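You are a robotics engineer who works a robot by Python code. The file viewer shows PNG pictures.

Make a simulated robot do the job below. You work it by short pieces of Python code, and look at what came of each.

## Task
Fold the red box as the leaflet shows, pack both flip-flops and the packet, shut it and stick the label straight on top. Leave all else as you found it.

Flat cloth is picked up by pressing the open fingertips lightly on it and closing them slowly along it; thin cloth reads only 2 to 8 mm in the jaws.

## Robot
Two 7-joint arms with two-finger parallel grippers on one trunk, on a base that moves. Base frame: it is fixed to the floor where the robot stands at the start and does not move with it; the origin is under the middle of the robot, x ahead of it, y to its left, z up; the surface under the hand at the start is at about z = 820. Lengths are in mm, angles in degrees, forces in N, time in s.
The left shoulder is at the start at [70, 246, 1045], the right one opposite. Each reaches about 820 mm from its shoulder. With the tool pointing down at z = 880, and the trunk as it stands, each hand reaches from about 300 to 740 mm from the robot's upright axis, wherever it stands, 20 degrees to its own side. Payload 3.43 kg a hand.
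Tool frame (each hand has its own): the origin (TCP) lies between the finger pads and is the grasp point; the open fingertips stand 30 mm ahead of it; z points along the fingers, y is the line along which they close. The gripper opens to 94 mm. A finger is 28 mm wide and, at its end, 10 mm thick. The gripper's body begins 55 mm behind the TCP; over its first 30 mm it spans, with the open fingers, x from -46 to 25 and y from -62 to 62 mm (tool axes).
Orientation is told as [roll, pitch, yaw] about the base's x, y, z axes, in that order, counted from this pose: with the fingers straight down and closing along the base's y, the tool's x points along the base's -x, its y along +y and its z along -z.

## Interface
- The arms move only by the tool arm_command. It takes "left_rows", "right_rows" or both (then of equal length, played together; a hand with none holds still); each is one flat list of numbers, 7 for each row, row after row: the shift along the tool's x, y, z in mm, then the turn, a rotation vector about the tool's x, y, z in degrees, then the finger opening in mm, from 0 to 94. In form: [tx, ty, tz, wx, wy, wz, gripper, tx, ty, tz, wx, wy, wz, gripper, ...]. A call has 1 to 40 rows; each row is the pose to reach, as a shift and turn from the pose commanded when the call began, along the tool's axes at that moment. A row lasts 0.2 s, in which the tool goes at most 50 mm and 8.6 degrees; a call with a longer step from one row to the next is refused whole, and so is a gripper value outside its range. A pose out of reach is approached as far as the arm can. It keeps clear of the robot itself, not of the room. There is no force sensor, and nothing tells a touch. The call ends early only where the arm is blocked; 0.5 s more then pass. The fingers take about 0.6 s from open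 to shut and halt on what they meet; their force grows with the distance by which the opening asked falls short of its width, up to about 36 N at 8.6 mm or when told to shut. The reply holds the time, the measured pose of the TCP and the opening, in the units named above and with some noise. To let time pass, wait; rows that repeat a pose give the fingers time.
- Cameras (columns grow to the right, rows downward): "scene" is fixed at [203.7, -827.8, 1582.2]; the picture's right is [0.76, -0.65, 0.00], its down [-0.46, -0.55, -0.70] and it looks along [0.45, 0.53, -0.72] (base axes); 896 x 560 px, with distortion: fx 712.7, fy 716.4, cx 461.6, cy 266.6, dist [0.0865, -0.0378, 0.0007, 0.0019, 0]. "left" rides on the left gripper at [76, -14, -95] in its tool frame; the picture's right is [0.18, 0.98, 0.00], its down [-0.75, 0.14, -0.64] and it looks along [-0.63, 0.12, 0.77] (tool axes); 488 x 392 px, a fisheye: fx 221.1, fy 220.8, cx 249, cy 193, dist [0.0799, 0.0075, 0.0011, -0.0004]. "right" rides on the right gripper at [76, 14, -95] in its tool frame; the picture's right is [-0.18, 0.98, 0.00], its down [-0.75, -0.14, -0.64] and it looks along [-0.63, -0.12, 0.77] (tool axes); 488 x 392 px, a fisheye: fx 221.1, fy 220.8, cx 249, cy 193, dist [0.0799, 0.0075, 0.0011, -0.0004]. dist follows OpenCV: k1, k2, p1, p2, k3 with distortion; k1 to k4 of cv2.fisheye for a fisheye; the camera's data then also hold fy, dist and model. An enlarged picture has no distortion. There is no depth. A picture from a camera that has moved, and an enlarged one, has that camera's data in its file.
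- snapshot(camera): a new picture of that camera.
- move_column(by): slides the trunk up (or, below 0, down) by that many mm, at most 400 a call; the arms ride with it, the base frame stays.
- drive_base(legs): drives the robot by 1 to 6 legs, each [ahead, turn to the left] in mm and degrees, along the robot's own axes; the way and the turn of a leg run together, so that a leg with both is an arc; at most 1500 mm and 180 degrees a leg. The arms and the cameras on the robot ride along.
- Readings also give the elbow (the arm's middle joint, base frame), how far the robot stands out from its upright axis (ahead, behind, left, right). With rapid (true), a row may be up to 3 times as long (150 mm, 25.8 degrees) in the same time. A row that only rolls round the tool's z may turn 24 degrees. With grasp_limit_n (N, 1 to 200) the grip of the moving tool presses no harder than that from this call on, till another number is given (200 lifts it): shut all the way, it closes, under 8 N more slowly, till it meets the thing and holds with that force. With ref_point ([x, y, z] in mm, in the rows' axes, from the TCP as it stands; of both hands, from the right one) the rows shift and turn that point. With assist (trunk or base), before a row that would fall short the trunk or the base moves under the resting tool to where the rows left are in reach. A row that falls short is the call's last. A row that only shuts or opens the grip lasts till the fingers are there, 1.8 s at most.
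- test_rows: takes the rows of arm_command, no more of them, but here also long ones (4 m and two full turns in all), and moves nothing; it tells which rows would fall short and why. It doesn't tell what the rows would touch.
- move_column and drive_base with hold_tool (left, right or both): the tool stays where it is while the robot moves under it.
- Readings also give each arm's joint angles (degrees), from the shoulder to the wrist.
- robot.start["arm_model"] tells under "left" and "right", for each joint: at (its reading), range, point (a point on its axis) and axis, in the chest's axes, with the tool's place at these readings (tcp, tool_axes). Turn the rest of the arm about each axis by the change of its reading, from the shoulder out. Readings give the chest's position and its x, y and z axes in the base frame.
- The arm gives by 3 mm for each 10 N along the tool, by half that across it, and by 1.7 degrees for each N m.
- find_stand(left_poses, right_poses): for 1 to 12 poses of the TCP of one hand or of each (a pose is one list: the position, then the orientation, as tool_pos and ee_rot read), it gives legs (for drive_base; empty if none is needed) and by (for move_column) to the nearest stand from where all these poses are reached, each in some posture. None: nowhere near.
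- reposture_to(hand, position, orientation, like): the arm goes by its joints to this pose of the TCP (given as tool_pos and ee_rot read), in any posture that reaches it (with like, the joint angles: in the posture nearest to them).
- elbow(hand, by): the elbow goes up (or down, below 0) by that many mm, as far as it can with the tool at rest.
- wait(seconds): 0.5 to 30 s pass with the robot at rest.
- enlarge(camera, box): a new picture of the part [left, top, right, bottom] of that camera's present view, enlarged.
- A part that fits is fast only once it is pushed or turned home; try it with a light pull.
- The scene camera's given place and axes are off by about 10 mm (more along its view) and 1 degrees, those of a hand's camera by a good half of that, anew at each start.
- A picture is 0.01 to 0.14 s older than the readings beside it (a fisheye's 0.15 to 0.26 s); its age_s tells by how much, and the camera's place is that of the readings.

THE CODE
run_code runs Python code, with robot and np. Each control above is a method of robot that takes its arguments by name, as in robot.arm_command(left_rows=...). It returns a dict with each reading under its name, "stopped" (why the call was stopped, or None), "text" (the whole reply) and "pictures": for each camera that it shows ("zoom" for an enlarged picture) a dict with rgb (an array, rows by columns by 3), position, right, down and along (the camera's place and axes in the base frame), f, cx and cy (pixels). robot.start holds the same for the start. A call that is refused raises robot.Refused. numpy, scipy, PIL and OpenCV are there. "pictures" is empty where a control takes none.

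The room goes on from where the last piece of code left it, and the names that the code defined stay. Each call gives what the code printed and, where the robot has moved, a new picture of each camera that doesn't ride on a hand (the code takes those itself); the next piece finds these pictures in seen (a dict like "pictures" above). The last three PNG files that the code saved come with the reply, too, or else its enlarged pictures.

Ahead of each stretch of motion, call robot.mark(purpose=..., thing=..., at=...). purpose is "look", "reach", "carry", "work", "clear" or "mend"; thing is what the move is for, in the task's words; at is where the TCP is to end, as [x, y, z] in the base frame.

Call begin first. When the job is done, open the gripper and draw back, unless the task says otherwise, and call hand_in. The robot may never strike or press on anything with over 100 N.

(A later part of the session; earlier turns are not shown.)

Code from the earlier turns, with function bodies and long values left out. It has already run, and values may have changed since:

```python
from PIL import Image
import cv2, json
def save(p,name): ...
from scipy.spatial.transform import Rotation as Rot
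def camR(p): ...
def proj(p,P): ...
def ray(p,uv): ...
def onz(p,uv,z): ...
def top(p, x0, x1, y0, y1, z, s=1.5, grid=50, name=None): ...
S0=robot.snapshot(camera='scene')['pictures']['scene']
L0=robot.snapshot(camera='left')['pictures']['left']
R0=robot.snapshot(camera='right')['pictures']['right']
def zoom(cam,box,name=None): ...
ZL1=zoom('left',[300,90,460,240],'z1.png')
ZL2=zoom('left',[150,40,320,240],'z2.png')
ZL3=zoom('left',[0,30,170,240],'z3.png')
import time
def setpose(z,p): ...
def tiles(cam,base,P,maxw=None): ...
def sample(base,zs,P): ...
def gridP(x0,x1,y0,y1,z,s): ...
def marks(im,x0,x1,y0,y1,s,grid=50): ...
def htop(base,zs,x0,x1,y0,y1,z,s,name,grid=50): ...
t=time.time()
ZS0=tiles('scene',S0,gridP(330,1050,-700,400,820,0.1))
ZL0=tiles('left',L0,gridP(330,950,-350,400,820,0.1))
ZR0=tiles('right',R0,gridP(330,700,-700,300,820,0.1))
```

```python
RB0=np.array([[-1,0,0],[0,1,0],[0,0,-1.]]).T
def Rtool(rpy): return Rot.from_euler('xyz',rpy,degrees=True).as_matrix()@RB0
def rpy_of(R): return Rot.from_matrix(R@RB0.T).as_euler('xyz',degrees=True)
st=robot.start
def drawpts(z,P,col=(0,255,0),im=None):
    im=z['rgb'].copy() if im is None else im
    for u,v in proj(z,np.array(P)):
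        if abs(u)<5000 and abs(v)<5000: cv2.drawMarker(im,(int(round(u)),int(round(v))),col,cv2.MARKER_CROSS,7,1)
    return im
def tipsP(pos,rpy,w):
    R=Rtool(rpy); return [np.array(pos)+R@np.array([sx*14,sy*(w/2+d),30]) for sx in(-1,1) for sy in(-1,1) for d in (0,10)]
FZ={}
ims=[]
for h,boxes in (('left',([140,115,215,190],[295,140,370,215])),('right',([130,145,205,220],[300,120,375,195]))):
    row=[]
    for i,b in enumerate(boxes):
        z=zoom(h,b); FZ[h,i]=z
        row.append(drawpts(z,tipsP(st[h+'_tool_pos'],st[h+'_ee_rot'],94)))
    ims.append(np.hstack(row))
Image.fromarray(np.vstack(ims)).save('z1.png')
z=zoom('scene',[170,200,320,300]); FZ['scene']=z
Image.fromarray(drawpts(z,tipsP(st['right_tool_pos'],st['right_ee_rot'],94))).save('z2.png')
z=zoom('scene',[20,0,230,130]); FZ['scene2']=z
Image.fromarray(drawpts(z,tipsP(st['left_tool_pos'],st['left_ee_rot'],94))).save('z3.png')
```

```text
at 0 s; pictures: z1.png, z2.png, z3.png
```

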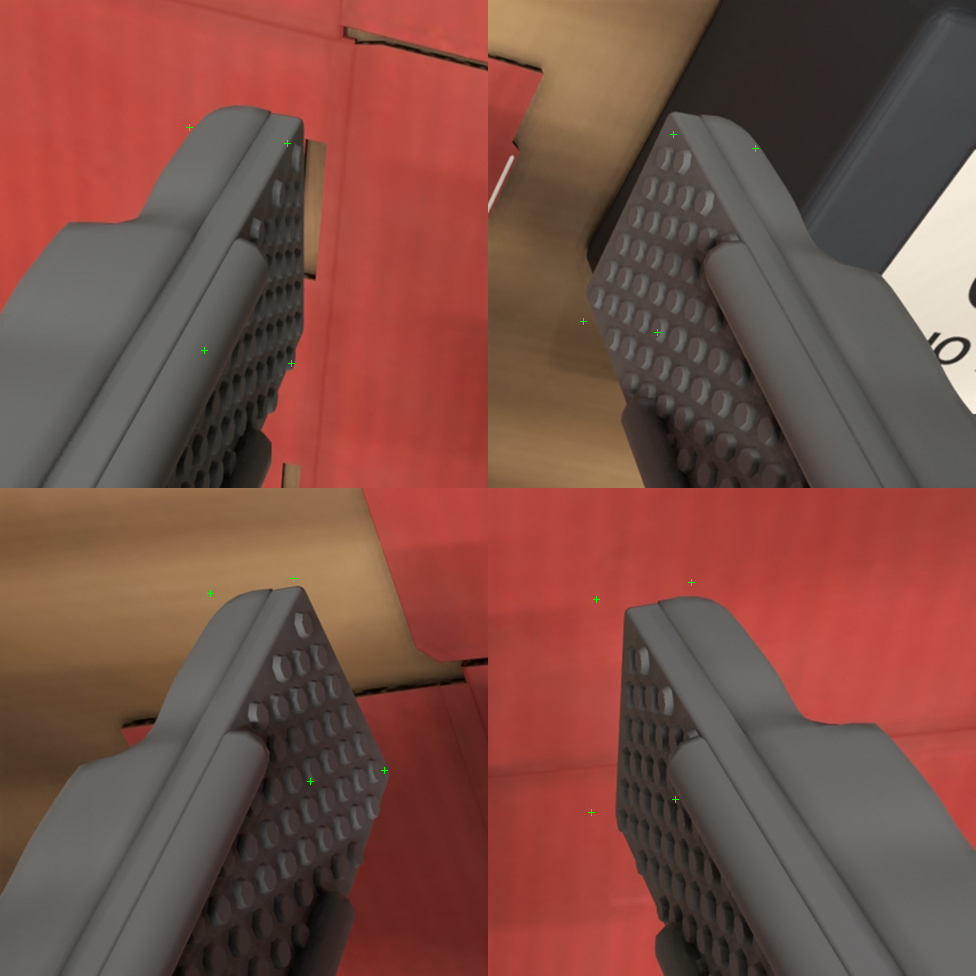

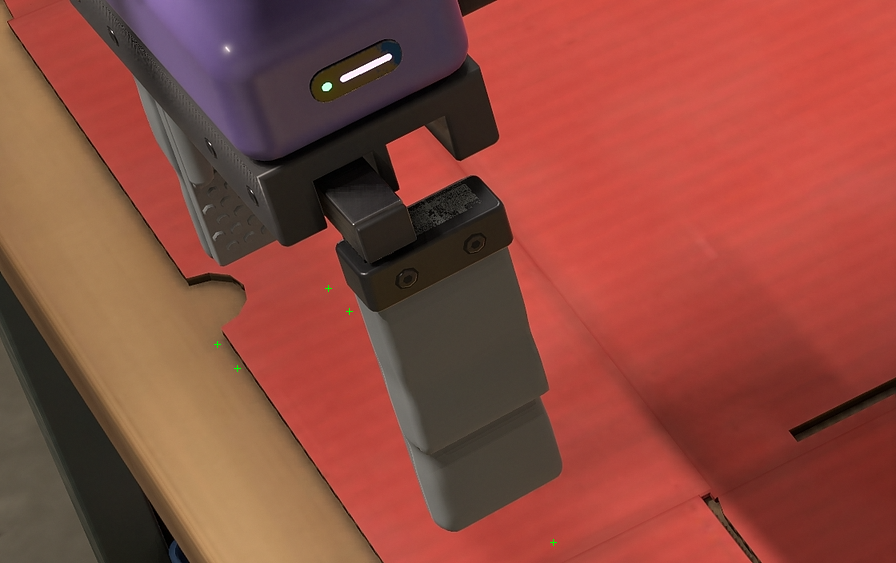

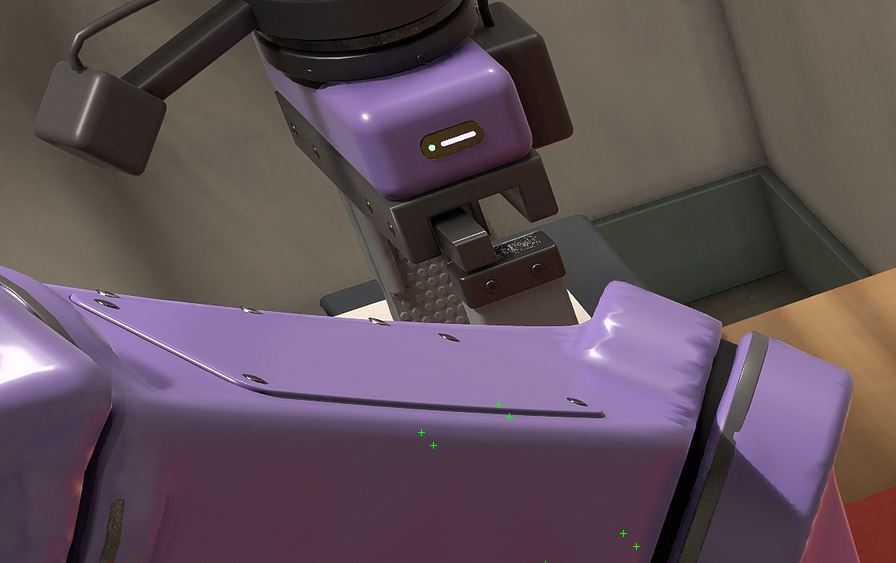

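```python
from scipy.optimize import least_squares
def mos(c,r): return np.array([750-r/2,350-c/2,820.])
F={
'A':dict(S=(978.3,264.3),L=(1036.8,314.3),R=(1040.8,301.3)),
'B':dict(S=(967,466.8),L=(1021.8,507.5),R=(1027.3,496.8)),
'C':dict(S=(419.8,224.3),L=(513,280.3)),
'C2':dict(S=(417.5,262.5),L=(510.5,316.5),R=(502,298.5)),
'D2':dict(S=(411.5,390),L=(501.5,437),R=(493.5,422.5)),
'E':dict(S=(79,122),L=(198,186),R=(181,163)),
'F1':dict(S=(1146,688),R=(1197,712)),
'F2':dict(S=(1094,708),R=(1144,732)),
'G':dict(S=(964,711),L=(1008,741),R=(1018,735)),
'H':dict(S=(392,674),L=(476,704),R=(469,699)),
'I':dict(S=(656,690),L=(720,722),R=(722,715)),
'J1':dict(S=(1180,70),L=(1232,127)),
'J2':dict(S=(1131,42),L=(1186,100)),
'K':dict(S=(1321,211),L=(1364,262)),
'L1':dict(L=(308,659),R=(291,649)),
'L2':dict(L=(355,685),R=(343,678)),
'M':dict(S=(233,105),L=(341,171),R=(328,147)),
'N':dict(L=(331,550),R=(317,538)),
'O':dict(S=(1157,183),L=(1206,235)),
'P':dict(S=(1135,570),L=(1177,606),R=(1187,597)),
}
base={'S':S0,'L':L0,'R':R0}
def camdir(p,P):
    d=camR(p)@(np.asarray(P)-p['position']); return d/np.linalg.norm(d)
def zdir(z,uv):
    d=camR(z)@ray(z,uv); return d/np.linalg.norm(d)
names=list(F)
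obs=[(c,i,camdir(base[c],mos(*uv))) for i,n in enumerate(names) for c,uv in F[n].items()]
def toolP(h,p): return np.array(st[h+'_tool_pos'])+Rtool(st[h+'_ee_rot'])@np.array(p,float)
fobs=[('L','left',(1,-47),zdir(FZ['left',0],(302,119))),('L','left',(-1,-47),zdir(FZ['left',0],(304,332))),
('L','left',(1,47),zdir(FZ['left',1],(185,111))),('L','left',(-1,47),zdir(FZ['left',1],(98,293))),
('R','right',(1,-47),zdir(FZ['right',0],(302,98))),('R','right',(-1,-47),zdir(FZ['right',0],(390,284))),
('R','right',(1,47),zdir(FZ['right',1],(137,122))),('R','right',(-1,47),zdir(FZ['right',1],(128,334))),
('S','right',(1,47),zdir(FZ['scene'],(219,266))),('S','right',(0,-55),zdir(FZ['scene'],(507,505)))]
def corr(p,x):
    q=dict(p); R=camR(p)
    q['position']=p['position']+R.T@x[:3]; R2=Rot.from_rotvec(np.radians(x[3:6])).as_matrix()@R
    q['right'],q['down'],q['along']=R2; return q
def res(x):
    cams={c:corr(base[c],x[6*i:6*i+6]) for i,c in enumerate('SLR')}
    zt=x[18]; hw=x[19]; zf=x[20]; P=x[21:].reshape(-1,2); out=[]
    for c,i,d in obs:
        Q=np.array([*P[i],zt]); dist=np.linalg.norm(Q-cams[c]['position'])
        out+=list((camdir(cams[c],Q)-d)*dist/0.5)
    for c,h,(sx,y),d in fobs:
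        Q=toolP(h,(sx*hw,y,zf)); dist=np.linalg.norm(Q-cams[c]['position'])
        out+=list((camdir(cams[c],Q)-d)*dist/(1.0 if c=='S' else 0.4))
    out+=list(x[0:3]/[10,10,20])+list(x[3:6]/1)+list(x[6:9]/4)+list(x[9:12]/0.6)+list(x[12:15]/4)+list(x[15:18]/0.6)+[(zt-823)/6,(hw-13.5)/0.7,(zf-30)/0.7]
    return np.array(out)
x0=np.r_[np.zeros(18),823,13.5,30,np.array([mos(*list(F[n].values())[-1])[:2] for n in names]).ravel()]
sol=least_squares(res,x0); x=sol.x
np.set_printoptions(precision=2,suppress=True,linewidth=150)
print(x[:18].reshape(3,6),x[18:21],np.sqrt(np.mean(sol.fun**2)))
cov=np.linalg.inv(sol.jac.T@sol.jac); print('sd',np.sqrt(np.diag(cov))[:25])
for n,p in zip(names,x[21:].reshape(-1,2)): print(n,p)
print(sol.fun[len(obs)*3:len(obs)*3+30].reshape(-1,3))
CAL={'scene':x[0:6].copy(),'left':x[6:12].copy(),'right':x[12:18].copy()}; ZT=x[18]
```

```text
[[ 2.9   0.8   8.05  1.37  0.09 -0.  ]
 [-1.89  4.44 -2.43 -0.34 -0.35  0.11]
 [-1.96 -1.32  2.87  0.01 -0.1   0.33]] [819.31  13.56  29.99] 0.42757065583458514
sd [2.14 2.06 3.35 0.11 0.13 0.1  0.34 0.6  0.75 0.14 0.1  0.07 0.36 0.58 0.74 0.13 0.11 0.07 0.92 0.16 0.67 0.99 0.62 0.73 0.5 ]
A [ 597.4  -171.36]
B [ 500.06 -165.  ]
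C [613.95  93.14]
C2 [595.7  94.4]
D2 [534.76  98.47]
E [661.07 252.68]
F1 [ 393.81 -249.37]
F2 [ 383.92 -223.65]
G [ 382.05 -161.02]
H [398.69 110.36]
I [391.14 -14.41]
J1 [ 691.97 -268.67]
J2 [ 705.24 -245.3 ]
K [ 624.67 -335.84]
L1 [421.95 196.37]
L2 [408.47 172.04]
M [669.54 180.31]
N [477.14 184.73]
O [ 637.82 -256.76]
P [ 450.85 -244.45]
[[ 0.78 -0.14  0.19]
 [ 0.29 -0.08  0.08]
 [-0.4   0.09  0.16]
 [-0.15 -0.01  0.04]
 [ 0.03  0.14  0.04]
 [-0.02  1.06  0.01]
 [-0.65 -0.18  0.18]
 [-0.71 -0.84  0.15]
 [ 0.22  0.12  0.08]
 [-1.71 -2.02 -0.43]]
at 0 s; pictures: none, as the robot has not moved
```

```python
def snap(c): return corr(robot.snapshot(camera=c)['pictures'][c],CAL[c])
def czoom(c,box,name=None): return corr(zoom(c,box,name),CAL[c])
S0c,L0c,R0c=corr(S0,CAL['scene']),corr(L0,CAL['left']),corr(R0,CAL['right'])
BOX=dict(c=np.array([556.,-35.5]),yaw=-3.5)
def Rz(a): return Rot.from_euler('z',a,degrees=True).as_matrix()
def B2W(p,B=None):
    B=B or BOX; p=np.asarray(p,float); return p@Rz(B['yaw']).T+np.array([*B['c'],0])
def W2B(p,B=None):
    B=B or BOX; p=np.asarray(p,float); return (p-np.array([*B['c'],0]))@Rz(B['yaw'])
def btop(base,zs,u0,u1,v0,v1,z,s,name,grid=20,B=None):
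    im=sample(base,zs,B2W(gridP(u0,u1,v0,v1,z,s),B))
    if grid: im=marks(im,u0,u1,v0,v1,s,grid)
    if name: Image.fromarray(im).save(name)
    return im
btop(S0c,ZS0,-180,200,-320,100,ZT,3,'t1.png')
btop(S0c,ZS0,140,440,-240,240,ZT,3,'t2.png')
btop(L0c,ZL0,-180,200,-100,320,ZT,3,'t3.png')
```

```text
at 0 s; pictures: t1.png, t2.png, t3.png
```

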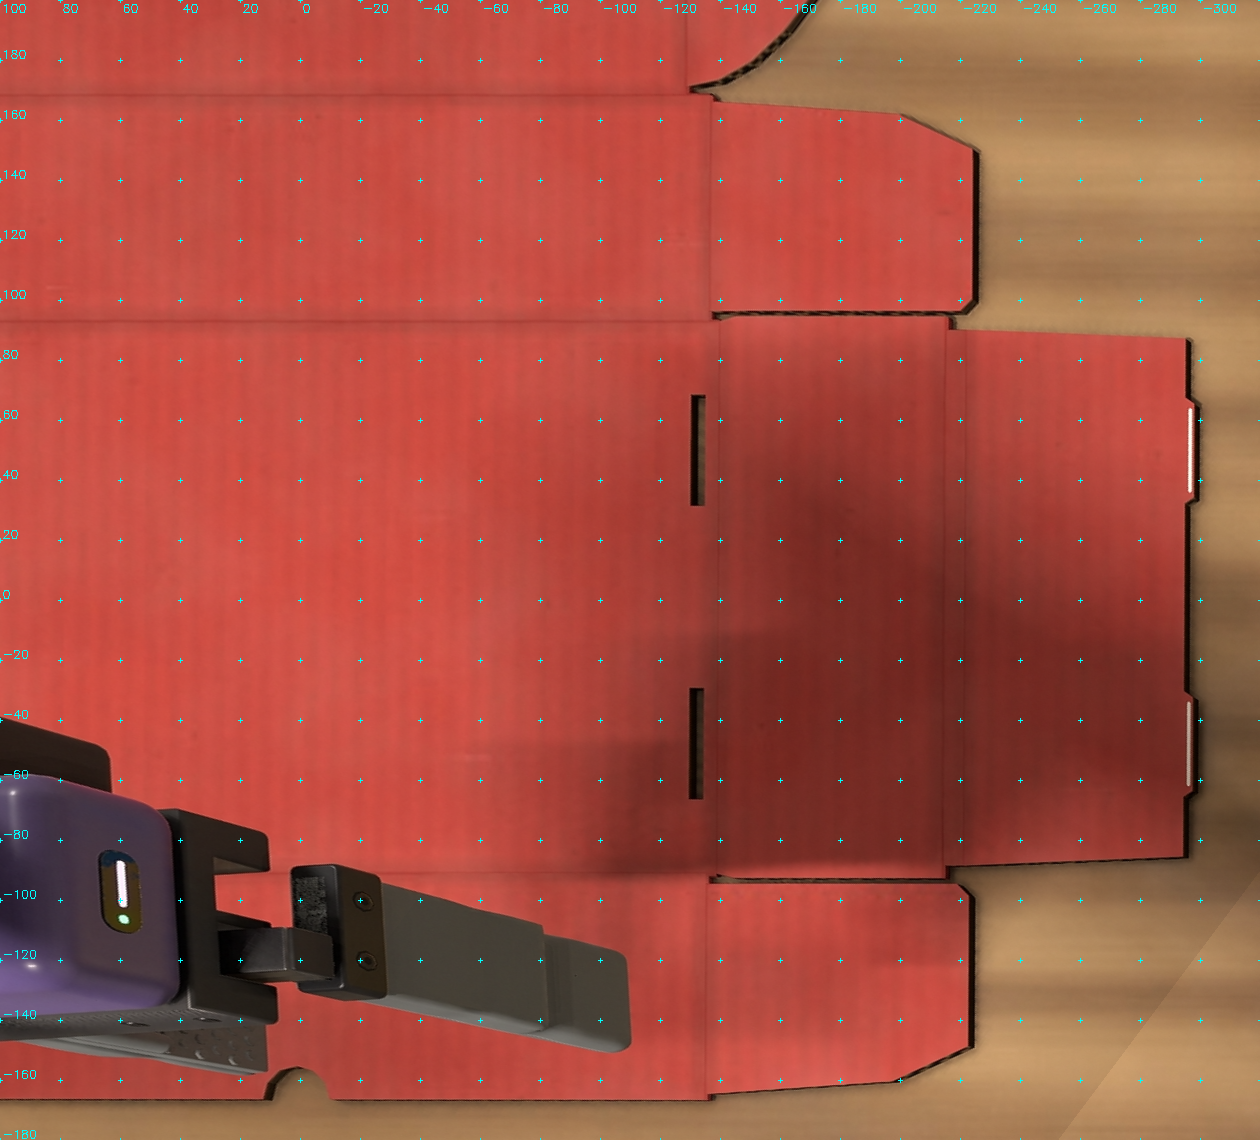

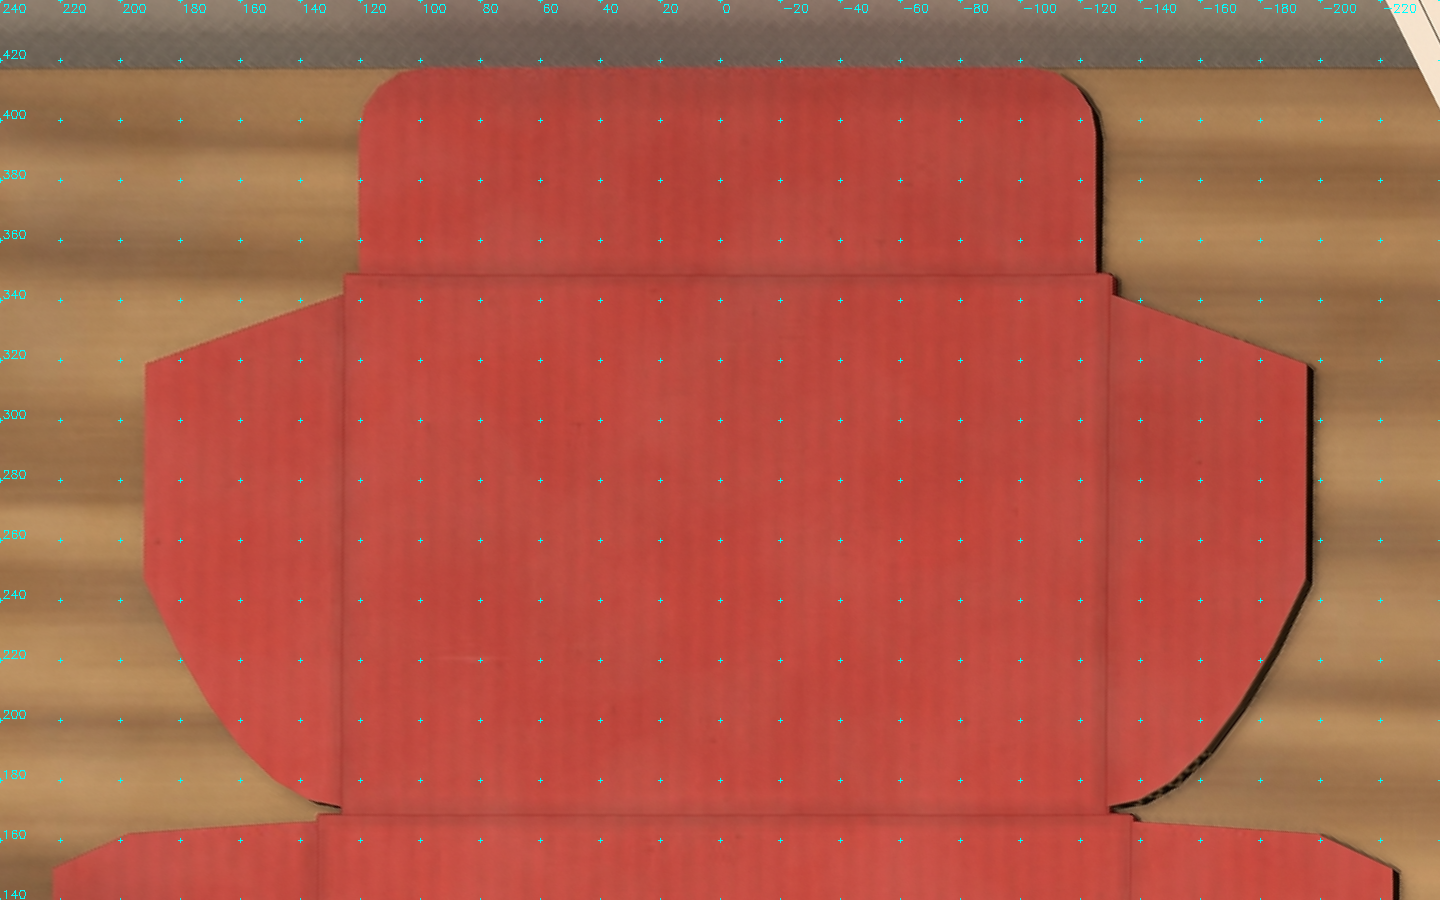

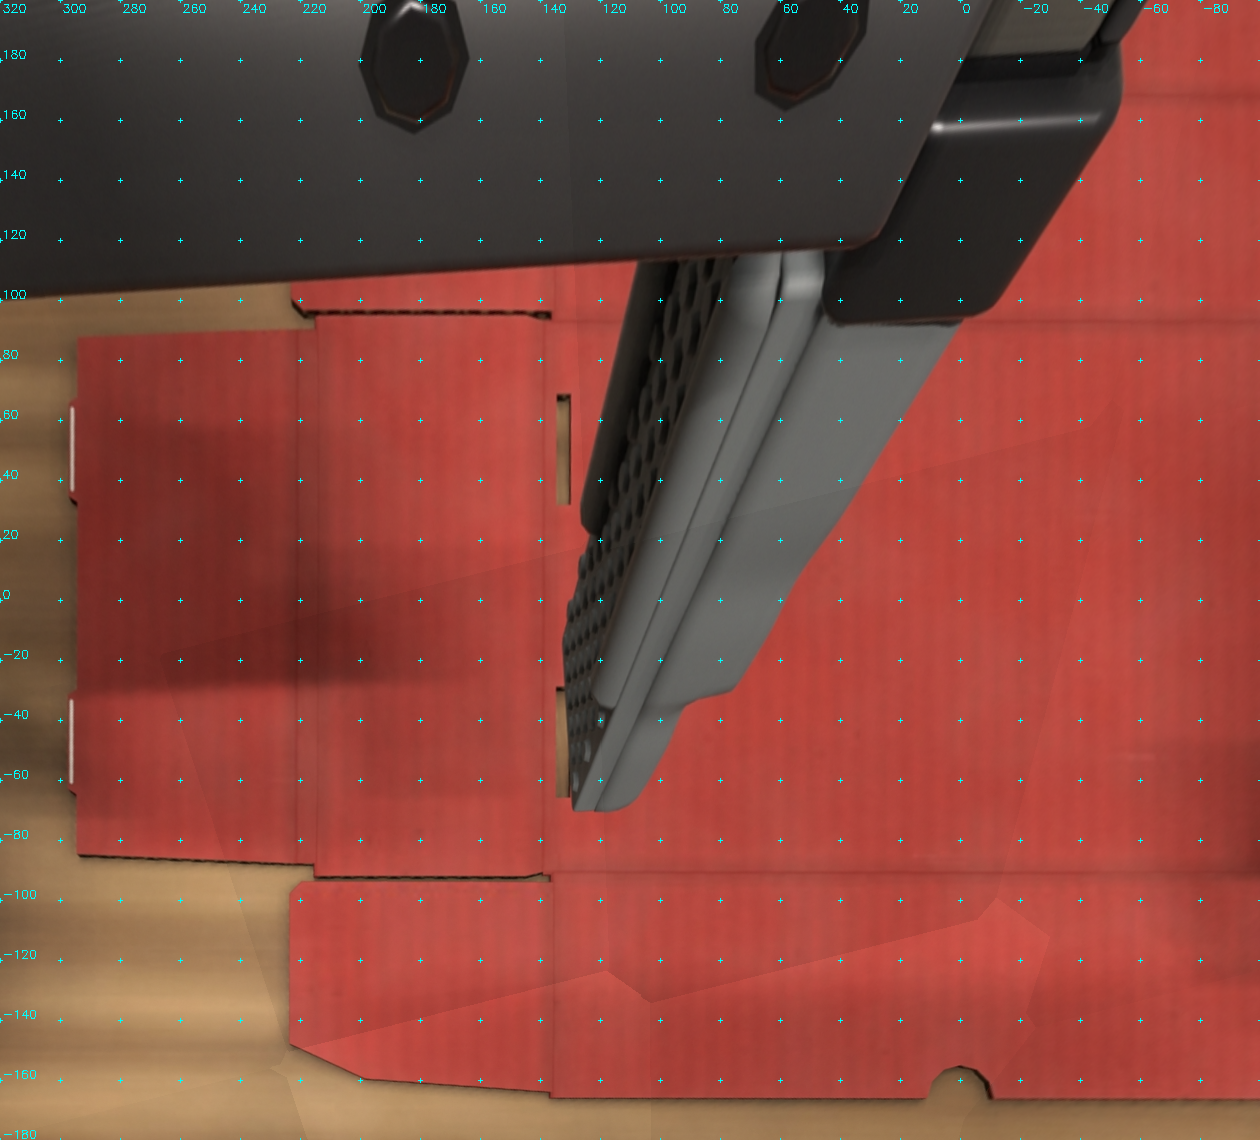

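```python
BOX=dict(c=np.array([556.9,-35.8]),yaw=-3.75)
htop(S0c,ZS0,330,780,-680,-340,832,2.6,'t1.png',grid=20)
htop(R0c,ZR0,330,780,-680,-340,832,2.6,'t2.png',grid=20)
zt=czoom('scene',[696,330,826,455],'z3.png')
```

```text
at 0 s; pictures: t1.png, t2.png, z3.png
```

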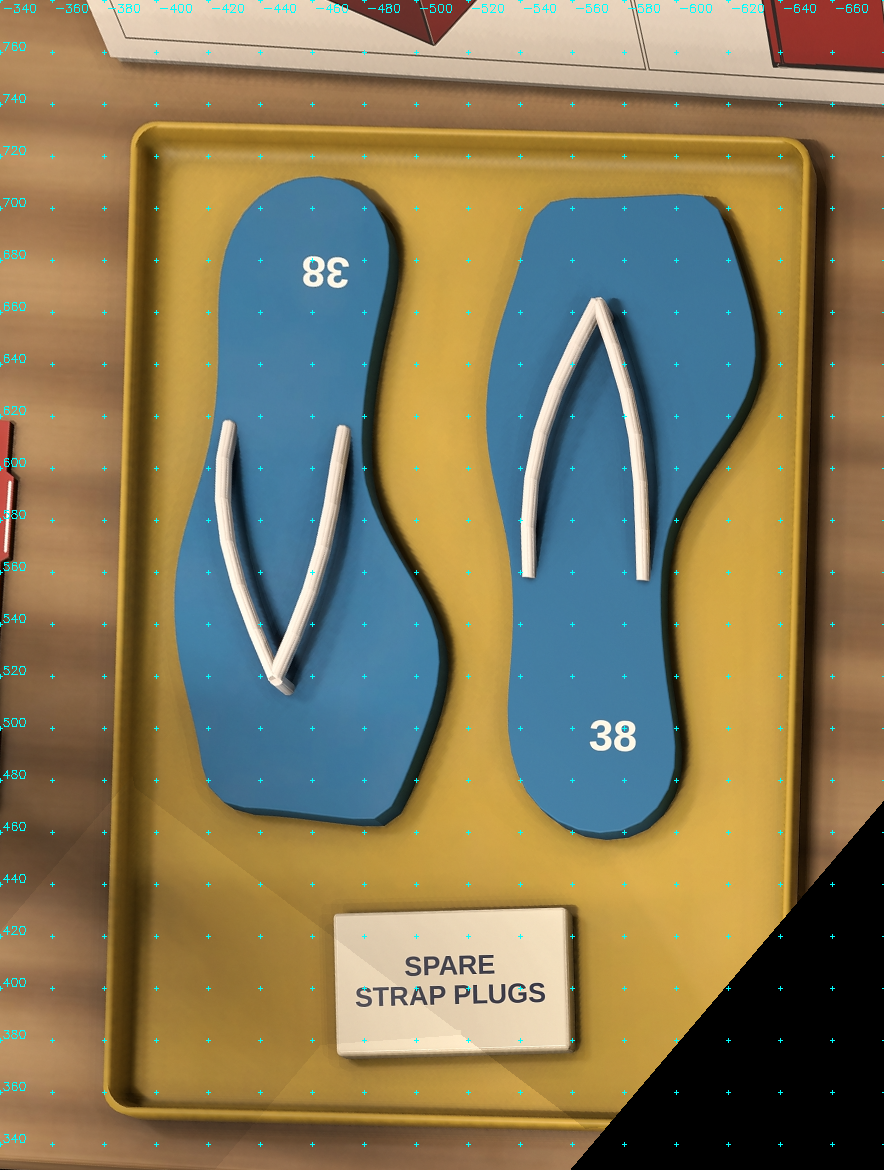

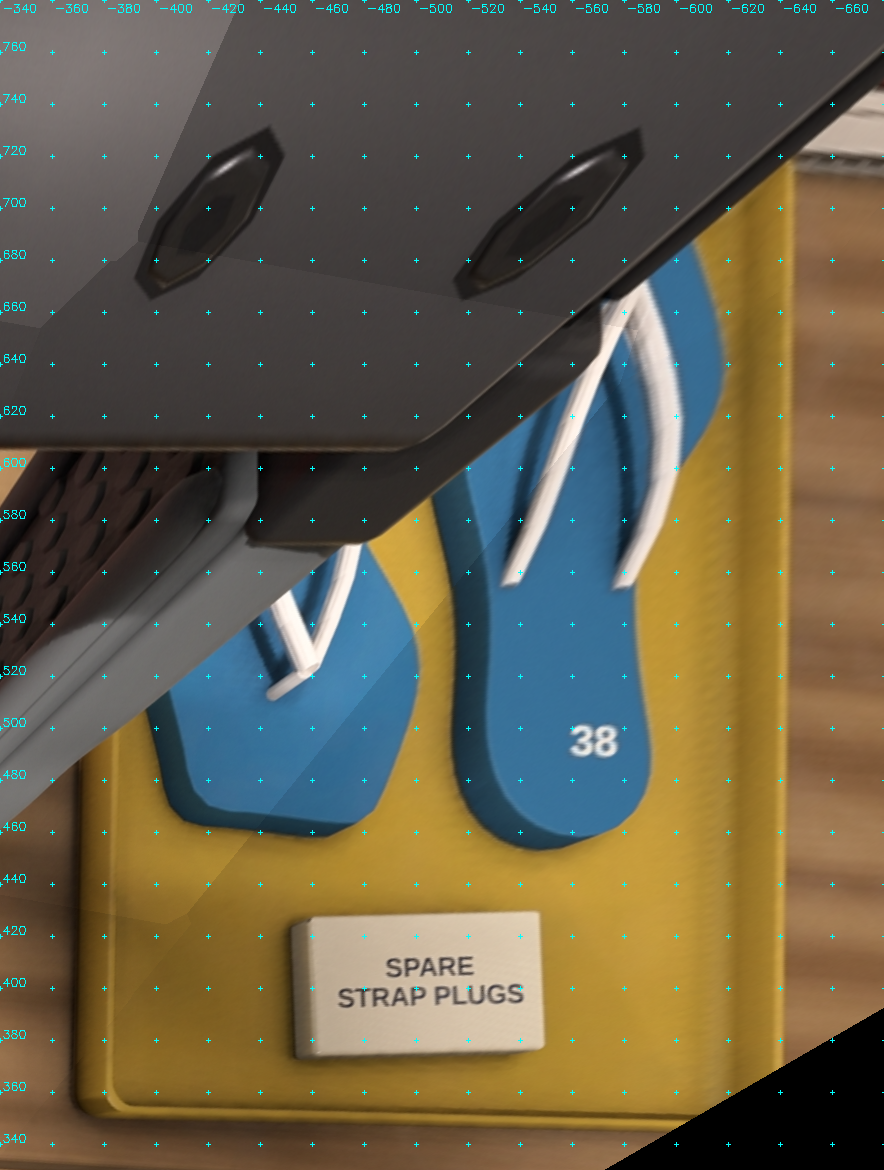

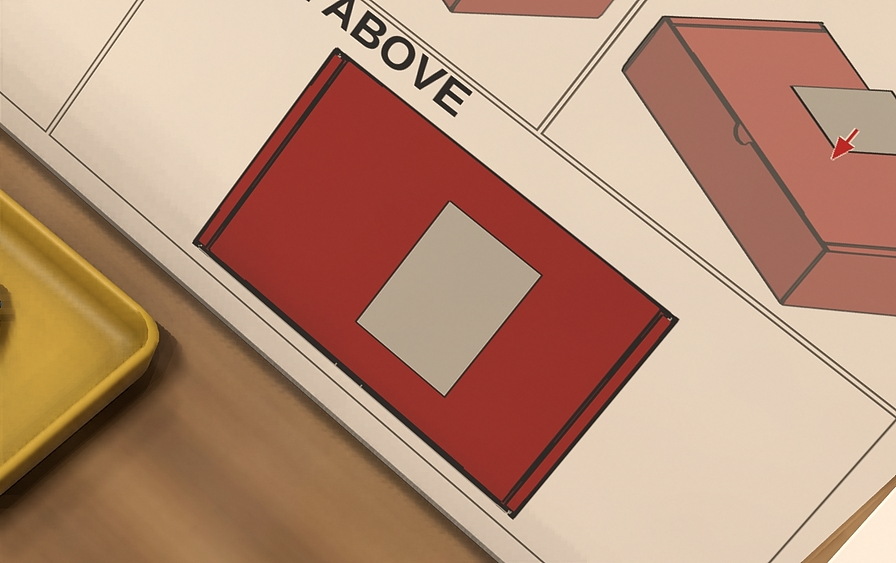

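```python
Hh=cv2.getPerspectiveTransform(np.float32([(335,48),(679,320),(514,518),(193,243)]),np.float32([(94,141),(94,-141),(-94,-141),(-94,141)]))
print(cv2.perspectiveTransform(np.float32([[(450,201),(542,275),(444,397),(356,321)]]),Hh))
# table edges
htop(S0c,ZS0,300,1020,-700,520,ZT-3,1.1,'t1.png')
print(robot.test_rows(right_rows=[0,0,100,0,0,0,0])['text'])
```

```text
[[[ 58.2   17.57]
  [ 58.15 -58.23]
  [-58.38 -58.02]
  [-57.37  18.35]]]
every row is in reach
at 0 s; pictures: scene, t1.png
```

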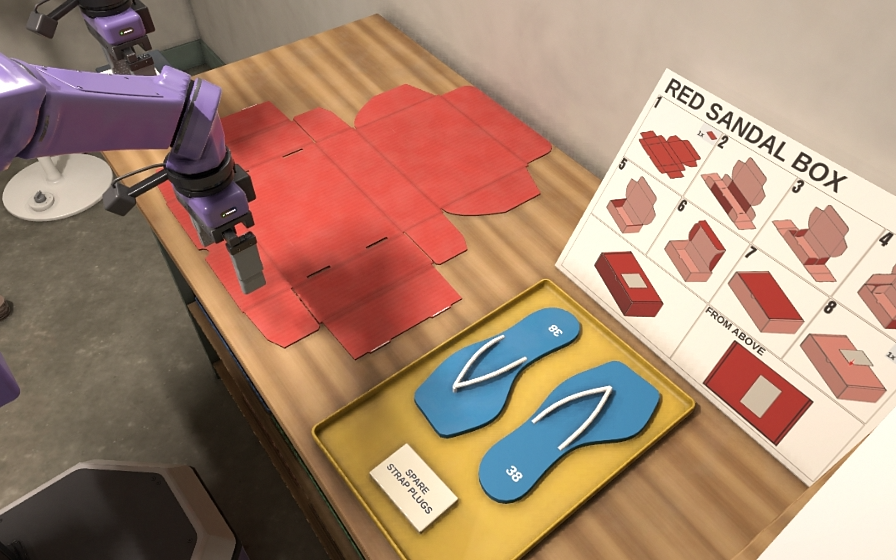

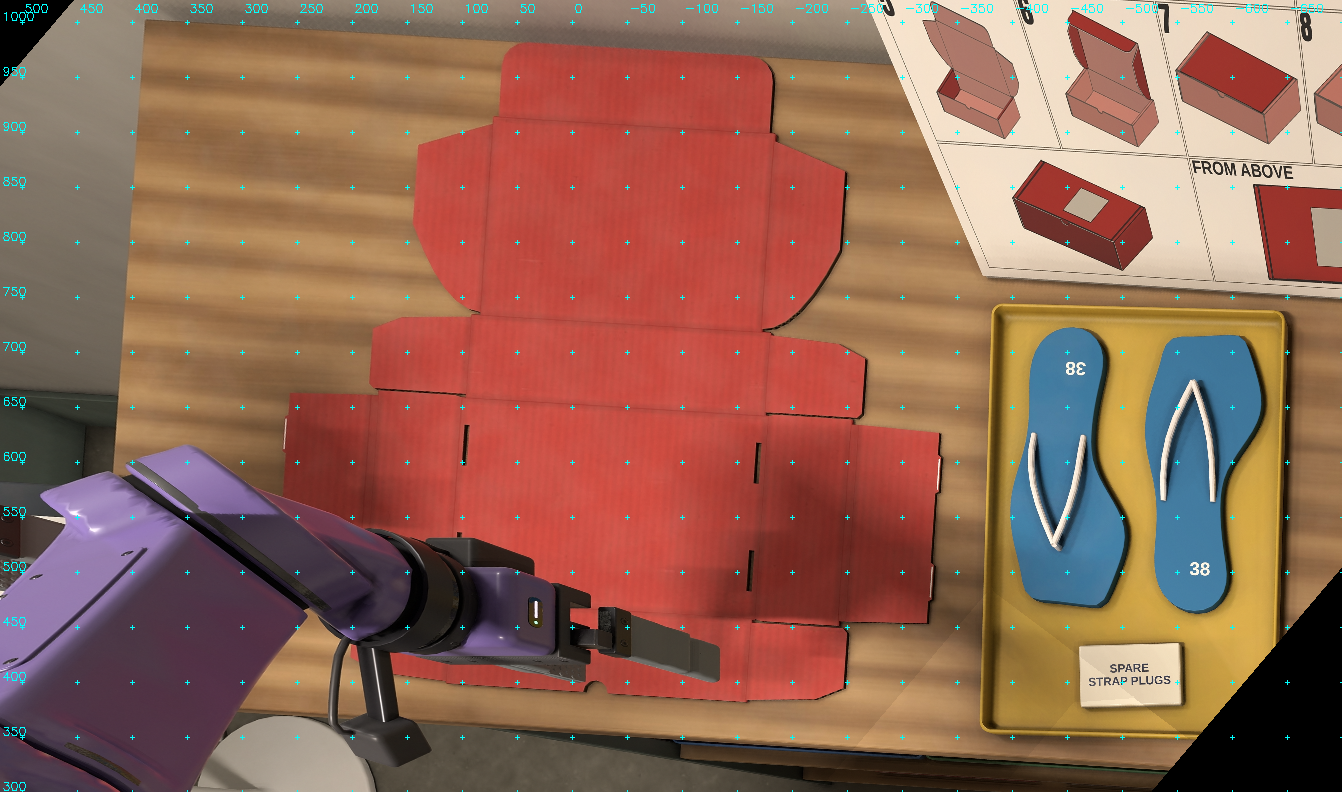

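```python
AM=robot.start['arm_model']
STATE={'last':robot.start}
def fk(h,q,chest=None):
    m=AM[h]; R=np.eye(3); t=np.zeros(3); pts=[]; axs=[]
    for i in range(7):
        p=np.array(m['point'][i]); a=np.array(m['axis'][i]); a=a/np.linalg.norm(a)
        pts.append(R@p+t); axs.append(R@a)
        Ri=Rot.from_rotvec(a*np.radians(q[i]-m['at'][i])).as_matrix()
        t=R@(p-Ri@p)+t; R=R@Ri
    c=np.array(STATE['last']['chest position'] if chest is None else chest); C=np.array(STATE['last']['chest axes']).T
    return C@(R@np.array(m['tcp'])+t)+c, C@R@np.array(m['tool_axes']).T, np.array(pts)@C.T+c, np.array(axs)@C.T
def ik(h,pos,R,q0,chest=None,w=0.02):
    lo,hi=np.array(AM[h]['range']).T
    q0=np.clip(q0,lo+1e-3,hi-1e-3)
    def f(q):
        p,Rq,_,_=fk(h,q,chest)
        return np.r_[p-pos,np.degrees(Rot.from_matrix(Rq@R.T).as_rotvec())*3,(q-q0)*w]
    s=least_squares(f,q0,bounds=(lo,hi),max_nfev=60)
    return s.x,np.linalg.norm(s.fun[:3]),np.linalg.norm(s.fun[3:6])/3
def unit(v): v=np.asarray(v,float); return v/np.linalg.norm(v)
def Rzy(z,y):
    z=unit(z); y=unit(np.asarray(y,float)-z*np.dot(y,z)); return np.array([np.cross(y,z),y,z]).T
def Rax(a,d): return Rot.from_rotvec(unit(a)*np.radians(d)).as_matrix()
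CMD={h:dict(p=np.array(st[h+'_tool_pos'],float),R=Rtool(st[h+'_ee_rot']),g=94.) for h in('left','right')}
def pose(p,R,g): return dict(p=np.array(p,float),R=np.array(R,float),g=float(g))
def bpose(pb,Rb,g,off=(0,0,0),B=None):
    """tool point off (tool axes) at box-frame point pb (z above the floor's top), Rb in box axes"""
    B=B or BOX; R=Rz(B['yaw'])@Rb
    return pose(B2W(np.array(pb,float)+[0,0,ZT],B)-R@np.array(off,float),R,g)
def ang(Ra,Rb): return np.degrees(np.linalg.norm(Rot.from_matrix(Ra.T@Rb).as_rotvec()))
def lerp(a,b,t):
    w=Rot.from_matrix(a['R'].T@b['R']).as_rotvec()
    return pose(a['p']+(b['p']-a['p'])*t,a['R']@Rot.from_rotvec(w*t).as_matrix(),a['g']+(b['g']-a['g'])*t)
def line(a,b,v=35,w=7.5,n=None,ease=False):
    n=n or max(1,int(np.ceil(max(np.linalg.norm(b['p']-a['p'])/v,ang(a['R'],b['R'])/w)*(1.3 if ease else 1))))
    ts=np.arange(1,n+1)/n
    if ease: ts=0.5*ts+0.5*(3*ts**2-2*ts**3)
    return [lerp(a,b,t) for t in ts]
def flow(keys,v=38,w=7.0,blend=35,n=None,slow_end=True):
    """rounded path through key poses, resampled to rows"""
    d=[keys[0]]
    cost=lambda a,b:max(np.linalg.norm(b['p']-a['p']),ang(a['R'],b['R'])*v/w,1e-6)
    cur=keys[0]
    for i in range(1,len(keys)):
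        k=keys[i]
        if i<len(keys)-1:
            bl=k.get('blend',blend)
            f1=min(0.5,bl/cost(keys[i-1],k)); f2=min(0.5,bl/cost(k,keys[i+1]))
            a=lerp(k,keys[i-1],f1); b=lerp(k,keys[i+1],f2)
            d+=line(cur,a,n=12)
            d+=[lerp(lerp(a,k,t),lerp(k,b,t),t) for t in np.linspace(0,1,11)[1:]]; cur=b
        else: d+=line(cur,k,n=12)
    s=np.r_[0,np.cumsum([cost(a,b) for a,b in zip(d[:-1],d[1:])])]
    n=n or max(1,int(np.ceil(s[-1]/v*1.15)))
    ts=np.arange(1,n+1)/n
    if slow_end: ts=0.55*ts+0.45*(3*ts**2-2*ts**3)
    out=[]
    for t in ts*s[-1]:
        j=min(np.searchsorted(s,t-1e-9),len(s)-1); j=max(j,1)
        out.append(lerp(d[j-1],d[j],min(1,(t-s[j-1])/(s[j]-s[j-1]))))
    return out
def torows(h,path,c=None):
    c=c or CMD[h]; out=[]
    for k in path:
        out+=list(c['R'].T@(k['p']-c['p']))+list(np.degrees(Rot.from_matrix(c['R'].T@k['R']).as_rotvec()))+[float(np.clip(k['g'],0,94))]
    return [float(x) for x in out]
def meas(h,r=None):
    r=r or STATE['last']; return pose(r[h+'_tool_pos'],Rtool(r[h+'_ee_rot']),r[h+'_gripper_width'])
def report(r=None):
    r=r or STATE['last']
    print('t',r['time_s'],'stopped:',r['stopped'],'chest',r['chest position'])
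    for h in('left','right'):
        m=meas(h,r); c=CMD[h]
        print(' ',h,'pos',m['p'],'err(box axes)',(m['p']-c['p'])@Rz(BOX['yaw']),'rot err',np.degrees(Rot.from_matrix(m['R']@c['R'].T).as_rotvec())@Rz(BOX['yaw']),'g',m['g'],'q',np.round(r[h+'_joint angles']).astype(int))
def padto(a,n): return a+[a[-1]]*(n-len(a))
def go(left=None,right=None,**kw):
    P={h:p for h,p in(('left',left),('right',right)) if p}
    n=max(len(p) for p in P.values()); P={h:padto(list(p),n) for h,p in P.items()}
    for i in range(0,n,40):
        r=robot.arm_command(**{h+'_rows':torows(h,p[i:i+40]) for h,p in P.items()},**kw)
        STATE['last']=r
        for h,p in P.items(): CMD[h]=dict(p[i:i+40][-1])
        if r['stopped']: print(r['text']); break
    report(r); return r
def test(left=None,right=None):
    P={h:p for h,p in(('left',left),('right',right)) if p}
    n=max(len(p) for p in P.values()); P={h:padto(list(p),n) for h,p in P.items()}
    idx=np.unique(np.round(np.linspace(0,n-1,min(n,40))).astype(int))
    print(robot.test_rows(**{h+'_rows':torows(h,[p[i] for i in idx]) for h,p in P.items()})['text'])
def ikpath(h,path,q0=None,show=True,chest=None):
    q=np.array(STATE['last'][h+'_joint angles'] if q0 is None else q0,float); out=[]
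    for i,k in enumerate(path):
        q,e1,e2=ik(h,k['p'],k['R'],q,chest); out.append(q)
        if show and(e1>1 or e2>1 or i==len(path)-1 or show==2): print(i,np.round(q).astype(int),round(e1,1),round(e2,1))
    return out
for h in('left','right'):
    p,R,pts,ax=fk(h,st[h+'_joint angles']); print(p,rpy_of(R)); print(pts)
# base front
for uv in [(195,467),(232,530)]:
    for z in (200,300,400): print(uv,z,onz(S0c,uv,z))
czoom('right',[180,0,420,90],'z1.png');czoom('scene',[0,230,400,560],'z2.png')
```

```text
[437.84 177.01 995.12] [ 0.11 -0.08 -0.02]
[[  69.6   176.7  1044.79]
 [  69.6   245.9  1044.79]
 [  85.05  258.84 1129.21]
 [ 149.44  280.92 1322.46]
 [ 252.17  248.2  1295.69]
 [ 437.57  176.59 1185.12]
 [ 437.69  176.78 1130.12]]
[ 386.75 -171.48  951.59] [ 0.   -0.04  0.11]
[[  69.6  -177.5  1044.79]
 [  69.6  -246.7  1044.79]
 [  84.41 -275.83 1125.28]
 [ 146.52 -333.09 1311.86]
 [ 237.08 -282.64 1272.03]
 [ 386.57 -171.54 1141.59]
 [ 386.66 -171.55 1086.59]]
(195, 467) 200 [250.82  77.79 200.  ]
(195, 467) 300 [247.79  12.11 300.  ]
(195, 467) 400 [244.77 -53.56 400.  ]
(232, 530) 200 [246.21 -90.76 200.  ]
(232, 530) 300 [ 243.52 -144.18  300.  ]
(232, 530) 400 [ 240.83 -197.61  400.  ]
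at 0 s; pictures: z1.png, z2.png
```

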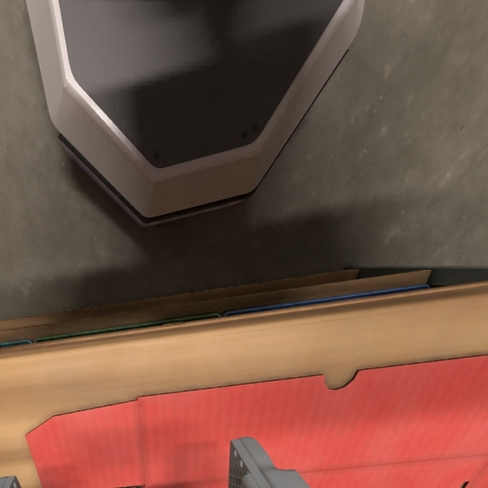

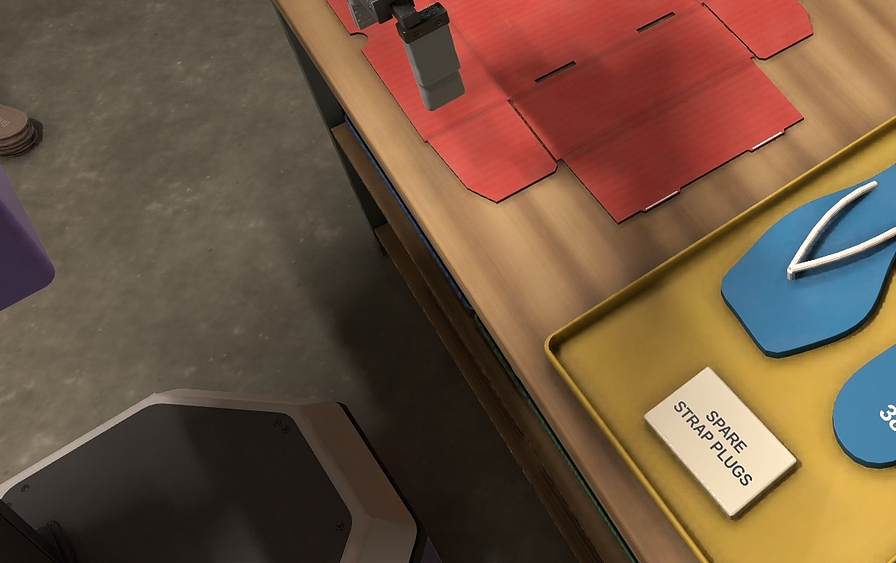

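```python
from scipy.spatial import cKDTree
from matplotlib.path import Path as MPath
```

```text
Traceback (most recent call last):
  File "code14", line 3, in <module>
    from matplotlib.path import Path as MPath
ModuleNotFoundError: No module named 'matplotlib'
at 0 s; pictures: none, as the robot has not moved
```

```python
from scipy.spatial import cKDTree
A0=dict(F=0,B=0,FL=0,FR=0,BL=0,BR=0,SL=0,SR=0,PL=0,PR=0,IL=0,IR=0,lid=0,DL=0,DR=0,T=0)
def hinge(p,a,d):
    R=Rax(a,d); T=np.eye(4); T[:3,:3]=R; T[:3,3]=np.array(p,float)-R@np.array(p,float); return T
def panels(A):
    A={**A0,**A}; out={}
    out['floor']=(np.eye(4),[(-92,-138.7),(92,-138.7),(92,138.7),(-92,138.7)])
    TF=hinge((-92,0,0),(0,1,0),A['F']); out['F']=(TF,[(-92,-136),(-92,136),(-167,136),(-167,-136)])
    TB=hinge((92,0,0),(0,-1,0),A['B']); out['B']=(TB,[(92,-136),(92,136),(167.5,136),(167.5,-136)])
    TL=TB@hinge((167.5,0,0),(0,-1,0),A['lid']); out['lid']=(TL,[(167.5,-127.5),(167.5,127.5),(347.5,127.5),(347.5,-127.5)])
    TT=TL@hinge((347.5,0,0),(0,-1,0),A['T']); out['T']=(TT,[(347.5,-123),(347.5,123),(398,123),(411,118),(416.5,105),(416.5,-105),(411,-118),(398,-123)])
    for s,n in((1,'L'),(-1,'R')):
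        ear=[(95,135.5),(95,220),(99,223.5),(149.5,223.5),(161,199),(165,135.5)]
        out['F'+n]=(TF@hinge((0,s*135.5,0),(s,0,0),A['F'+n]),[(-u,s*v) for u,v in ear])
        out['B'+n]=(TB@hinge((0,s*135.5,0),(s,0,0),A['B'+n]),[(u,s*v) for u,v in ear])
        TS=hinge((0,s*138.7,0),(s,0,0),A['S'+n]); out['S'+n]=(TS,[(-93.5,s*138.7),(93.5,s*138.7),(93.5,s*215),(-93.5,s*215)])
        TP=TS@hinge((0,s*215,0),(s,0,0),A['P'+n]); out['P'+n]=(TP,[(-89.5,s*215),(89.5,s*215),(89.5,s*221.3),(-89.5,s*221.3)])
        TI=TP@hinge((0,s*221.3,0),(s,0,0),A['I'+n]); out['I'+n]=(TI,[(u,s*v) for u,v in [(-89.5,221.3),(89.5,221.3),(86.5,294.5),(66,294.5),(64,297.3),(34,297.3),(32,294.5),(-32,294.5),(-34,297.3),(-64,297.3),(-66,294.5),(-86.5,294.5)]])
        out['D'+n]=(TL@hinge((0,s*127.5,0),(s,0,0),A['D'+n]),[(u,s*v) for u,v in [(170,127.5),(172,138),(179,149),(190,161),(205,172),(224,183),(247,193.5),(318,193.5),(341,127.5)]])
    return out
def ppt(A,name,u,v,w=0):
    return (panels(A)[name][0]@np.array([u,v,w,1.]))[:3]
def toW(pb,B=None): return B2W(np.asarray(pb,float)+[0,0,ZT],B)
def toB(pw,B=None): return W2B(pw,B)-[0,0,ZT]
_pp={}
def ppoints(name,poly,step=4):
    if name not in _pp:
        P=np.array(poly,'float32'); lo=P.min(0); hi=P.max(0)
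        G=[(a,b) for a in np.arange(lo[0],hi[0],step) for b in np.arange(lo[1],hi[1],step) if cv2.pointPolygonTest(P,(float(a),float(b)),False)>=0]
        for a,b in zip(P,np.roll(P,-1,0)): G+=list(np.linspace(a,b,int(np.linalg.norm(b-a)/2)+2))
        _pp[name]=np.c_[np.array(G),np.full(len(G),-1.4)]
    return _pp[name]
def boxcloud(A,B=None):
    return {n:toW(ppoints(n,poly)@T[:3,:3].T+T[:3,3],B) for n,(T,poly) in panels(A).items()}
def handboxes(h,g):
    s=-1 if h=='left' else 1; a=g/2; H={}
    for sg,n in((1,'+'),(-1,'-')):
        Y=lambda p,q:sorted((sg*p,sg*q))
        H['tip'+n]=[(-14,14),Y(a,a+10),(5,30)]
        H['mid'+n]=[(-16,16),Y(a,a+15.5),(-43,5)]
        H['mount'+n]=[(-19,19),Y(a,a+15.5),(-70,-43)]
    H['rail']=[(-25,25),(-53,53),(-75,-55)]
    H['body']=[(-25,25),(-52,52),(-118,-72)]
    H['pack']=[(-46,-20),(-38,38),(-125,-75)]
    H['wrist']=[(-42,42),(-42,42),(-200,-115)]
    H['cam']=[(64,104),(s*14-19,s*14+19),(-125,-85)]
    H['stalk']=[(35,80),(s*10-10,s*10+10),(-150,-105)]
    return {k:np.array(v,float) for k,v in H.items()}
def sdbox(P,b):
    d=np.maximum(b[:,0]-P,P-b[:,1]); return np.linalg.norm(np.maximum(d,0),axis=1)+np.minimum(d.max(1),0)
def handcloud(h,k,step=8):
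    out={}
    for n,b in handboxes(h,k['g']).items():
        ax=[np.linspace(lo,hi,max(2,int((hi-lo)/step)+1)) for lo,hi in b]
        out[n]=np.stack(np.meshgrid(*ax),-1).reshape(-1,3)@k['R'].T+k['p']
    return out
OBST={}
def clear(h,k,A=None,other=None,B=None,lim=8):
    res=[]; HB=handboxes(h,k['g']); C={}
    if A is not None: C.update(boxcloud(A,B))
    C.update(OBST)
    if other is not None: C.update({'o_'+n:v for n,v in handcloud('right' if h=='left' else 'left',other).items()})
    for n,P in C.items():
        Q=(P-k['p'])@k['R']
        if np.min(np.linalg.norm(Q-[0,0,-80],axis=1))>190: continue
        for m,b in HB.items():
            d=sdbox(Q,b).min()-(1.4 if n in A0 or n=='floor' else 0)
            if d<(lim+15 if n.startswith('o_') else lim): res.append((round(float(d),1),m,n))
    for m,P in handcloud(h,k,40).items():
        Pb=W2B(P,TABLE); on=Pb[:,0]>-200
        if on.any():
            d=(P[on,2]-(ZT-2.8)).min()
            if d<lim: res.append((round(float(d),1),m,'table'))
    return sorted(res)
TABLE=dict(c=BOX['c'].copy(),yaw=BOX['yaw'])
def overlay(p,A=None,hands=None,B=None,scale=1,name=None,only=None):
    im=cv2.resize(p['rgb'],None,fx=scale,fy=scale,interpolation=cv2.INTER_CUBIC) if scale!=1 else p['rgb'].copy()
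    def seg(a,b,col):
        P=np.linspace(a,b,12)
        if p.get('model')!='fisheye' and ((P-p['position'])@p['along']).min()<5: return
        uv=(proj(p,P)+0.5)*scale-0.5
        if np.abs(uv).max()<8000: cv2.polylines(im,[np.int32(np.round(uv*8))],False,col,1,cv2.LINE_AA,3)
    if A is not None:
        for n,(T,poly) in panels(A).items():
            if only and n not in only: continue
            P=toW(np.c_[np.array(poly),np.zeros(len(poly))]@T[:3,:3].T+T[:3,3],B)
            for a,b in zip(P,np.roll(P,-1,0)): seg(a,b,(0,255,0))
    for h,k in (hands or {}).items():
        for n,b in handboxes(h,k['g']).items():
            c=np.array([[b[0,i],b[1,j],b[2,l]] for i in(0,1) for j in(0,1) for l in(0,1)])@k['R'].T+k['p']
            for i in range(8):
                for d in(1,2,4):
                    if not i&d: seg(c[i],c[i|d],(255,255,0))
    if name: Image.fromarray(im).save(name)
    return im
z=czoom('scene',[60,0,580,370]); overlay(z,A0,{h:meas(h) for h in CMD},scale=1.6,name='z1.png')
z=czoom('scene',[80,60,320,310]); overlay(z,None,{h:meas(h) for h in CMD},scale=1.6,name='z2.png')
```

```text
at 0 s; pictures: z1.png, z2.png
```

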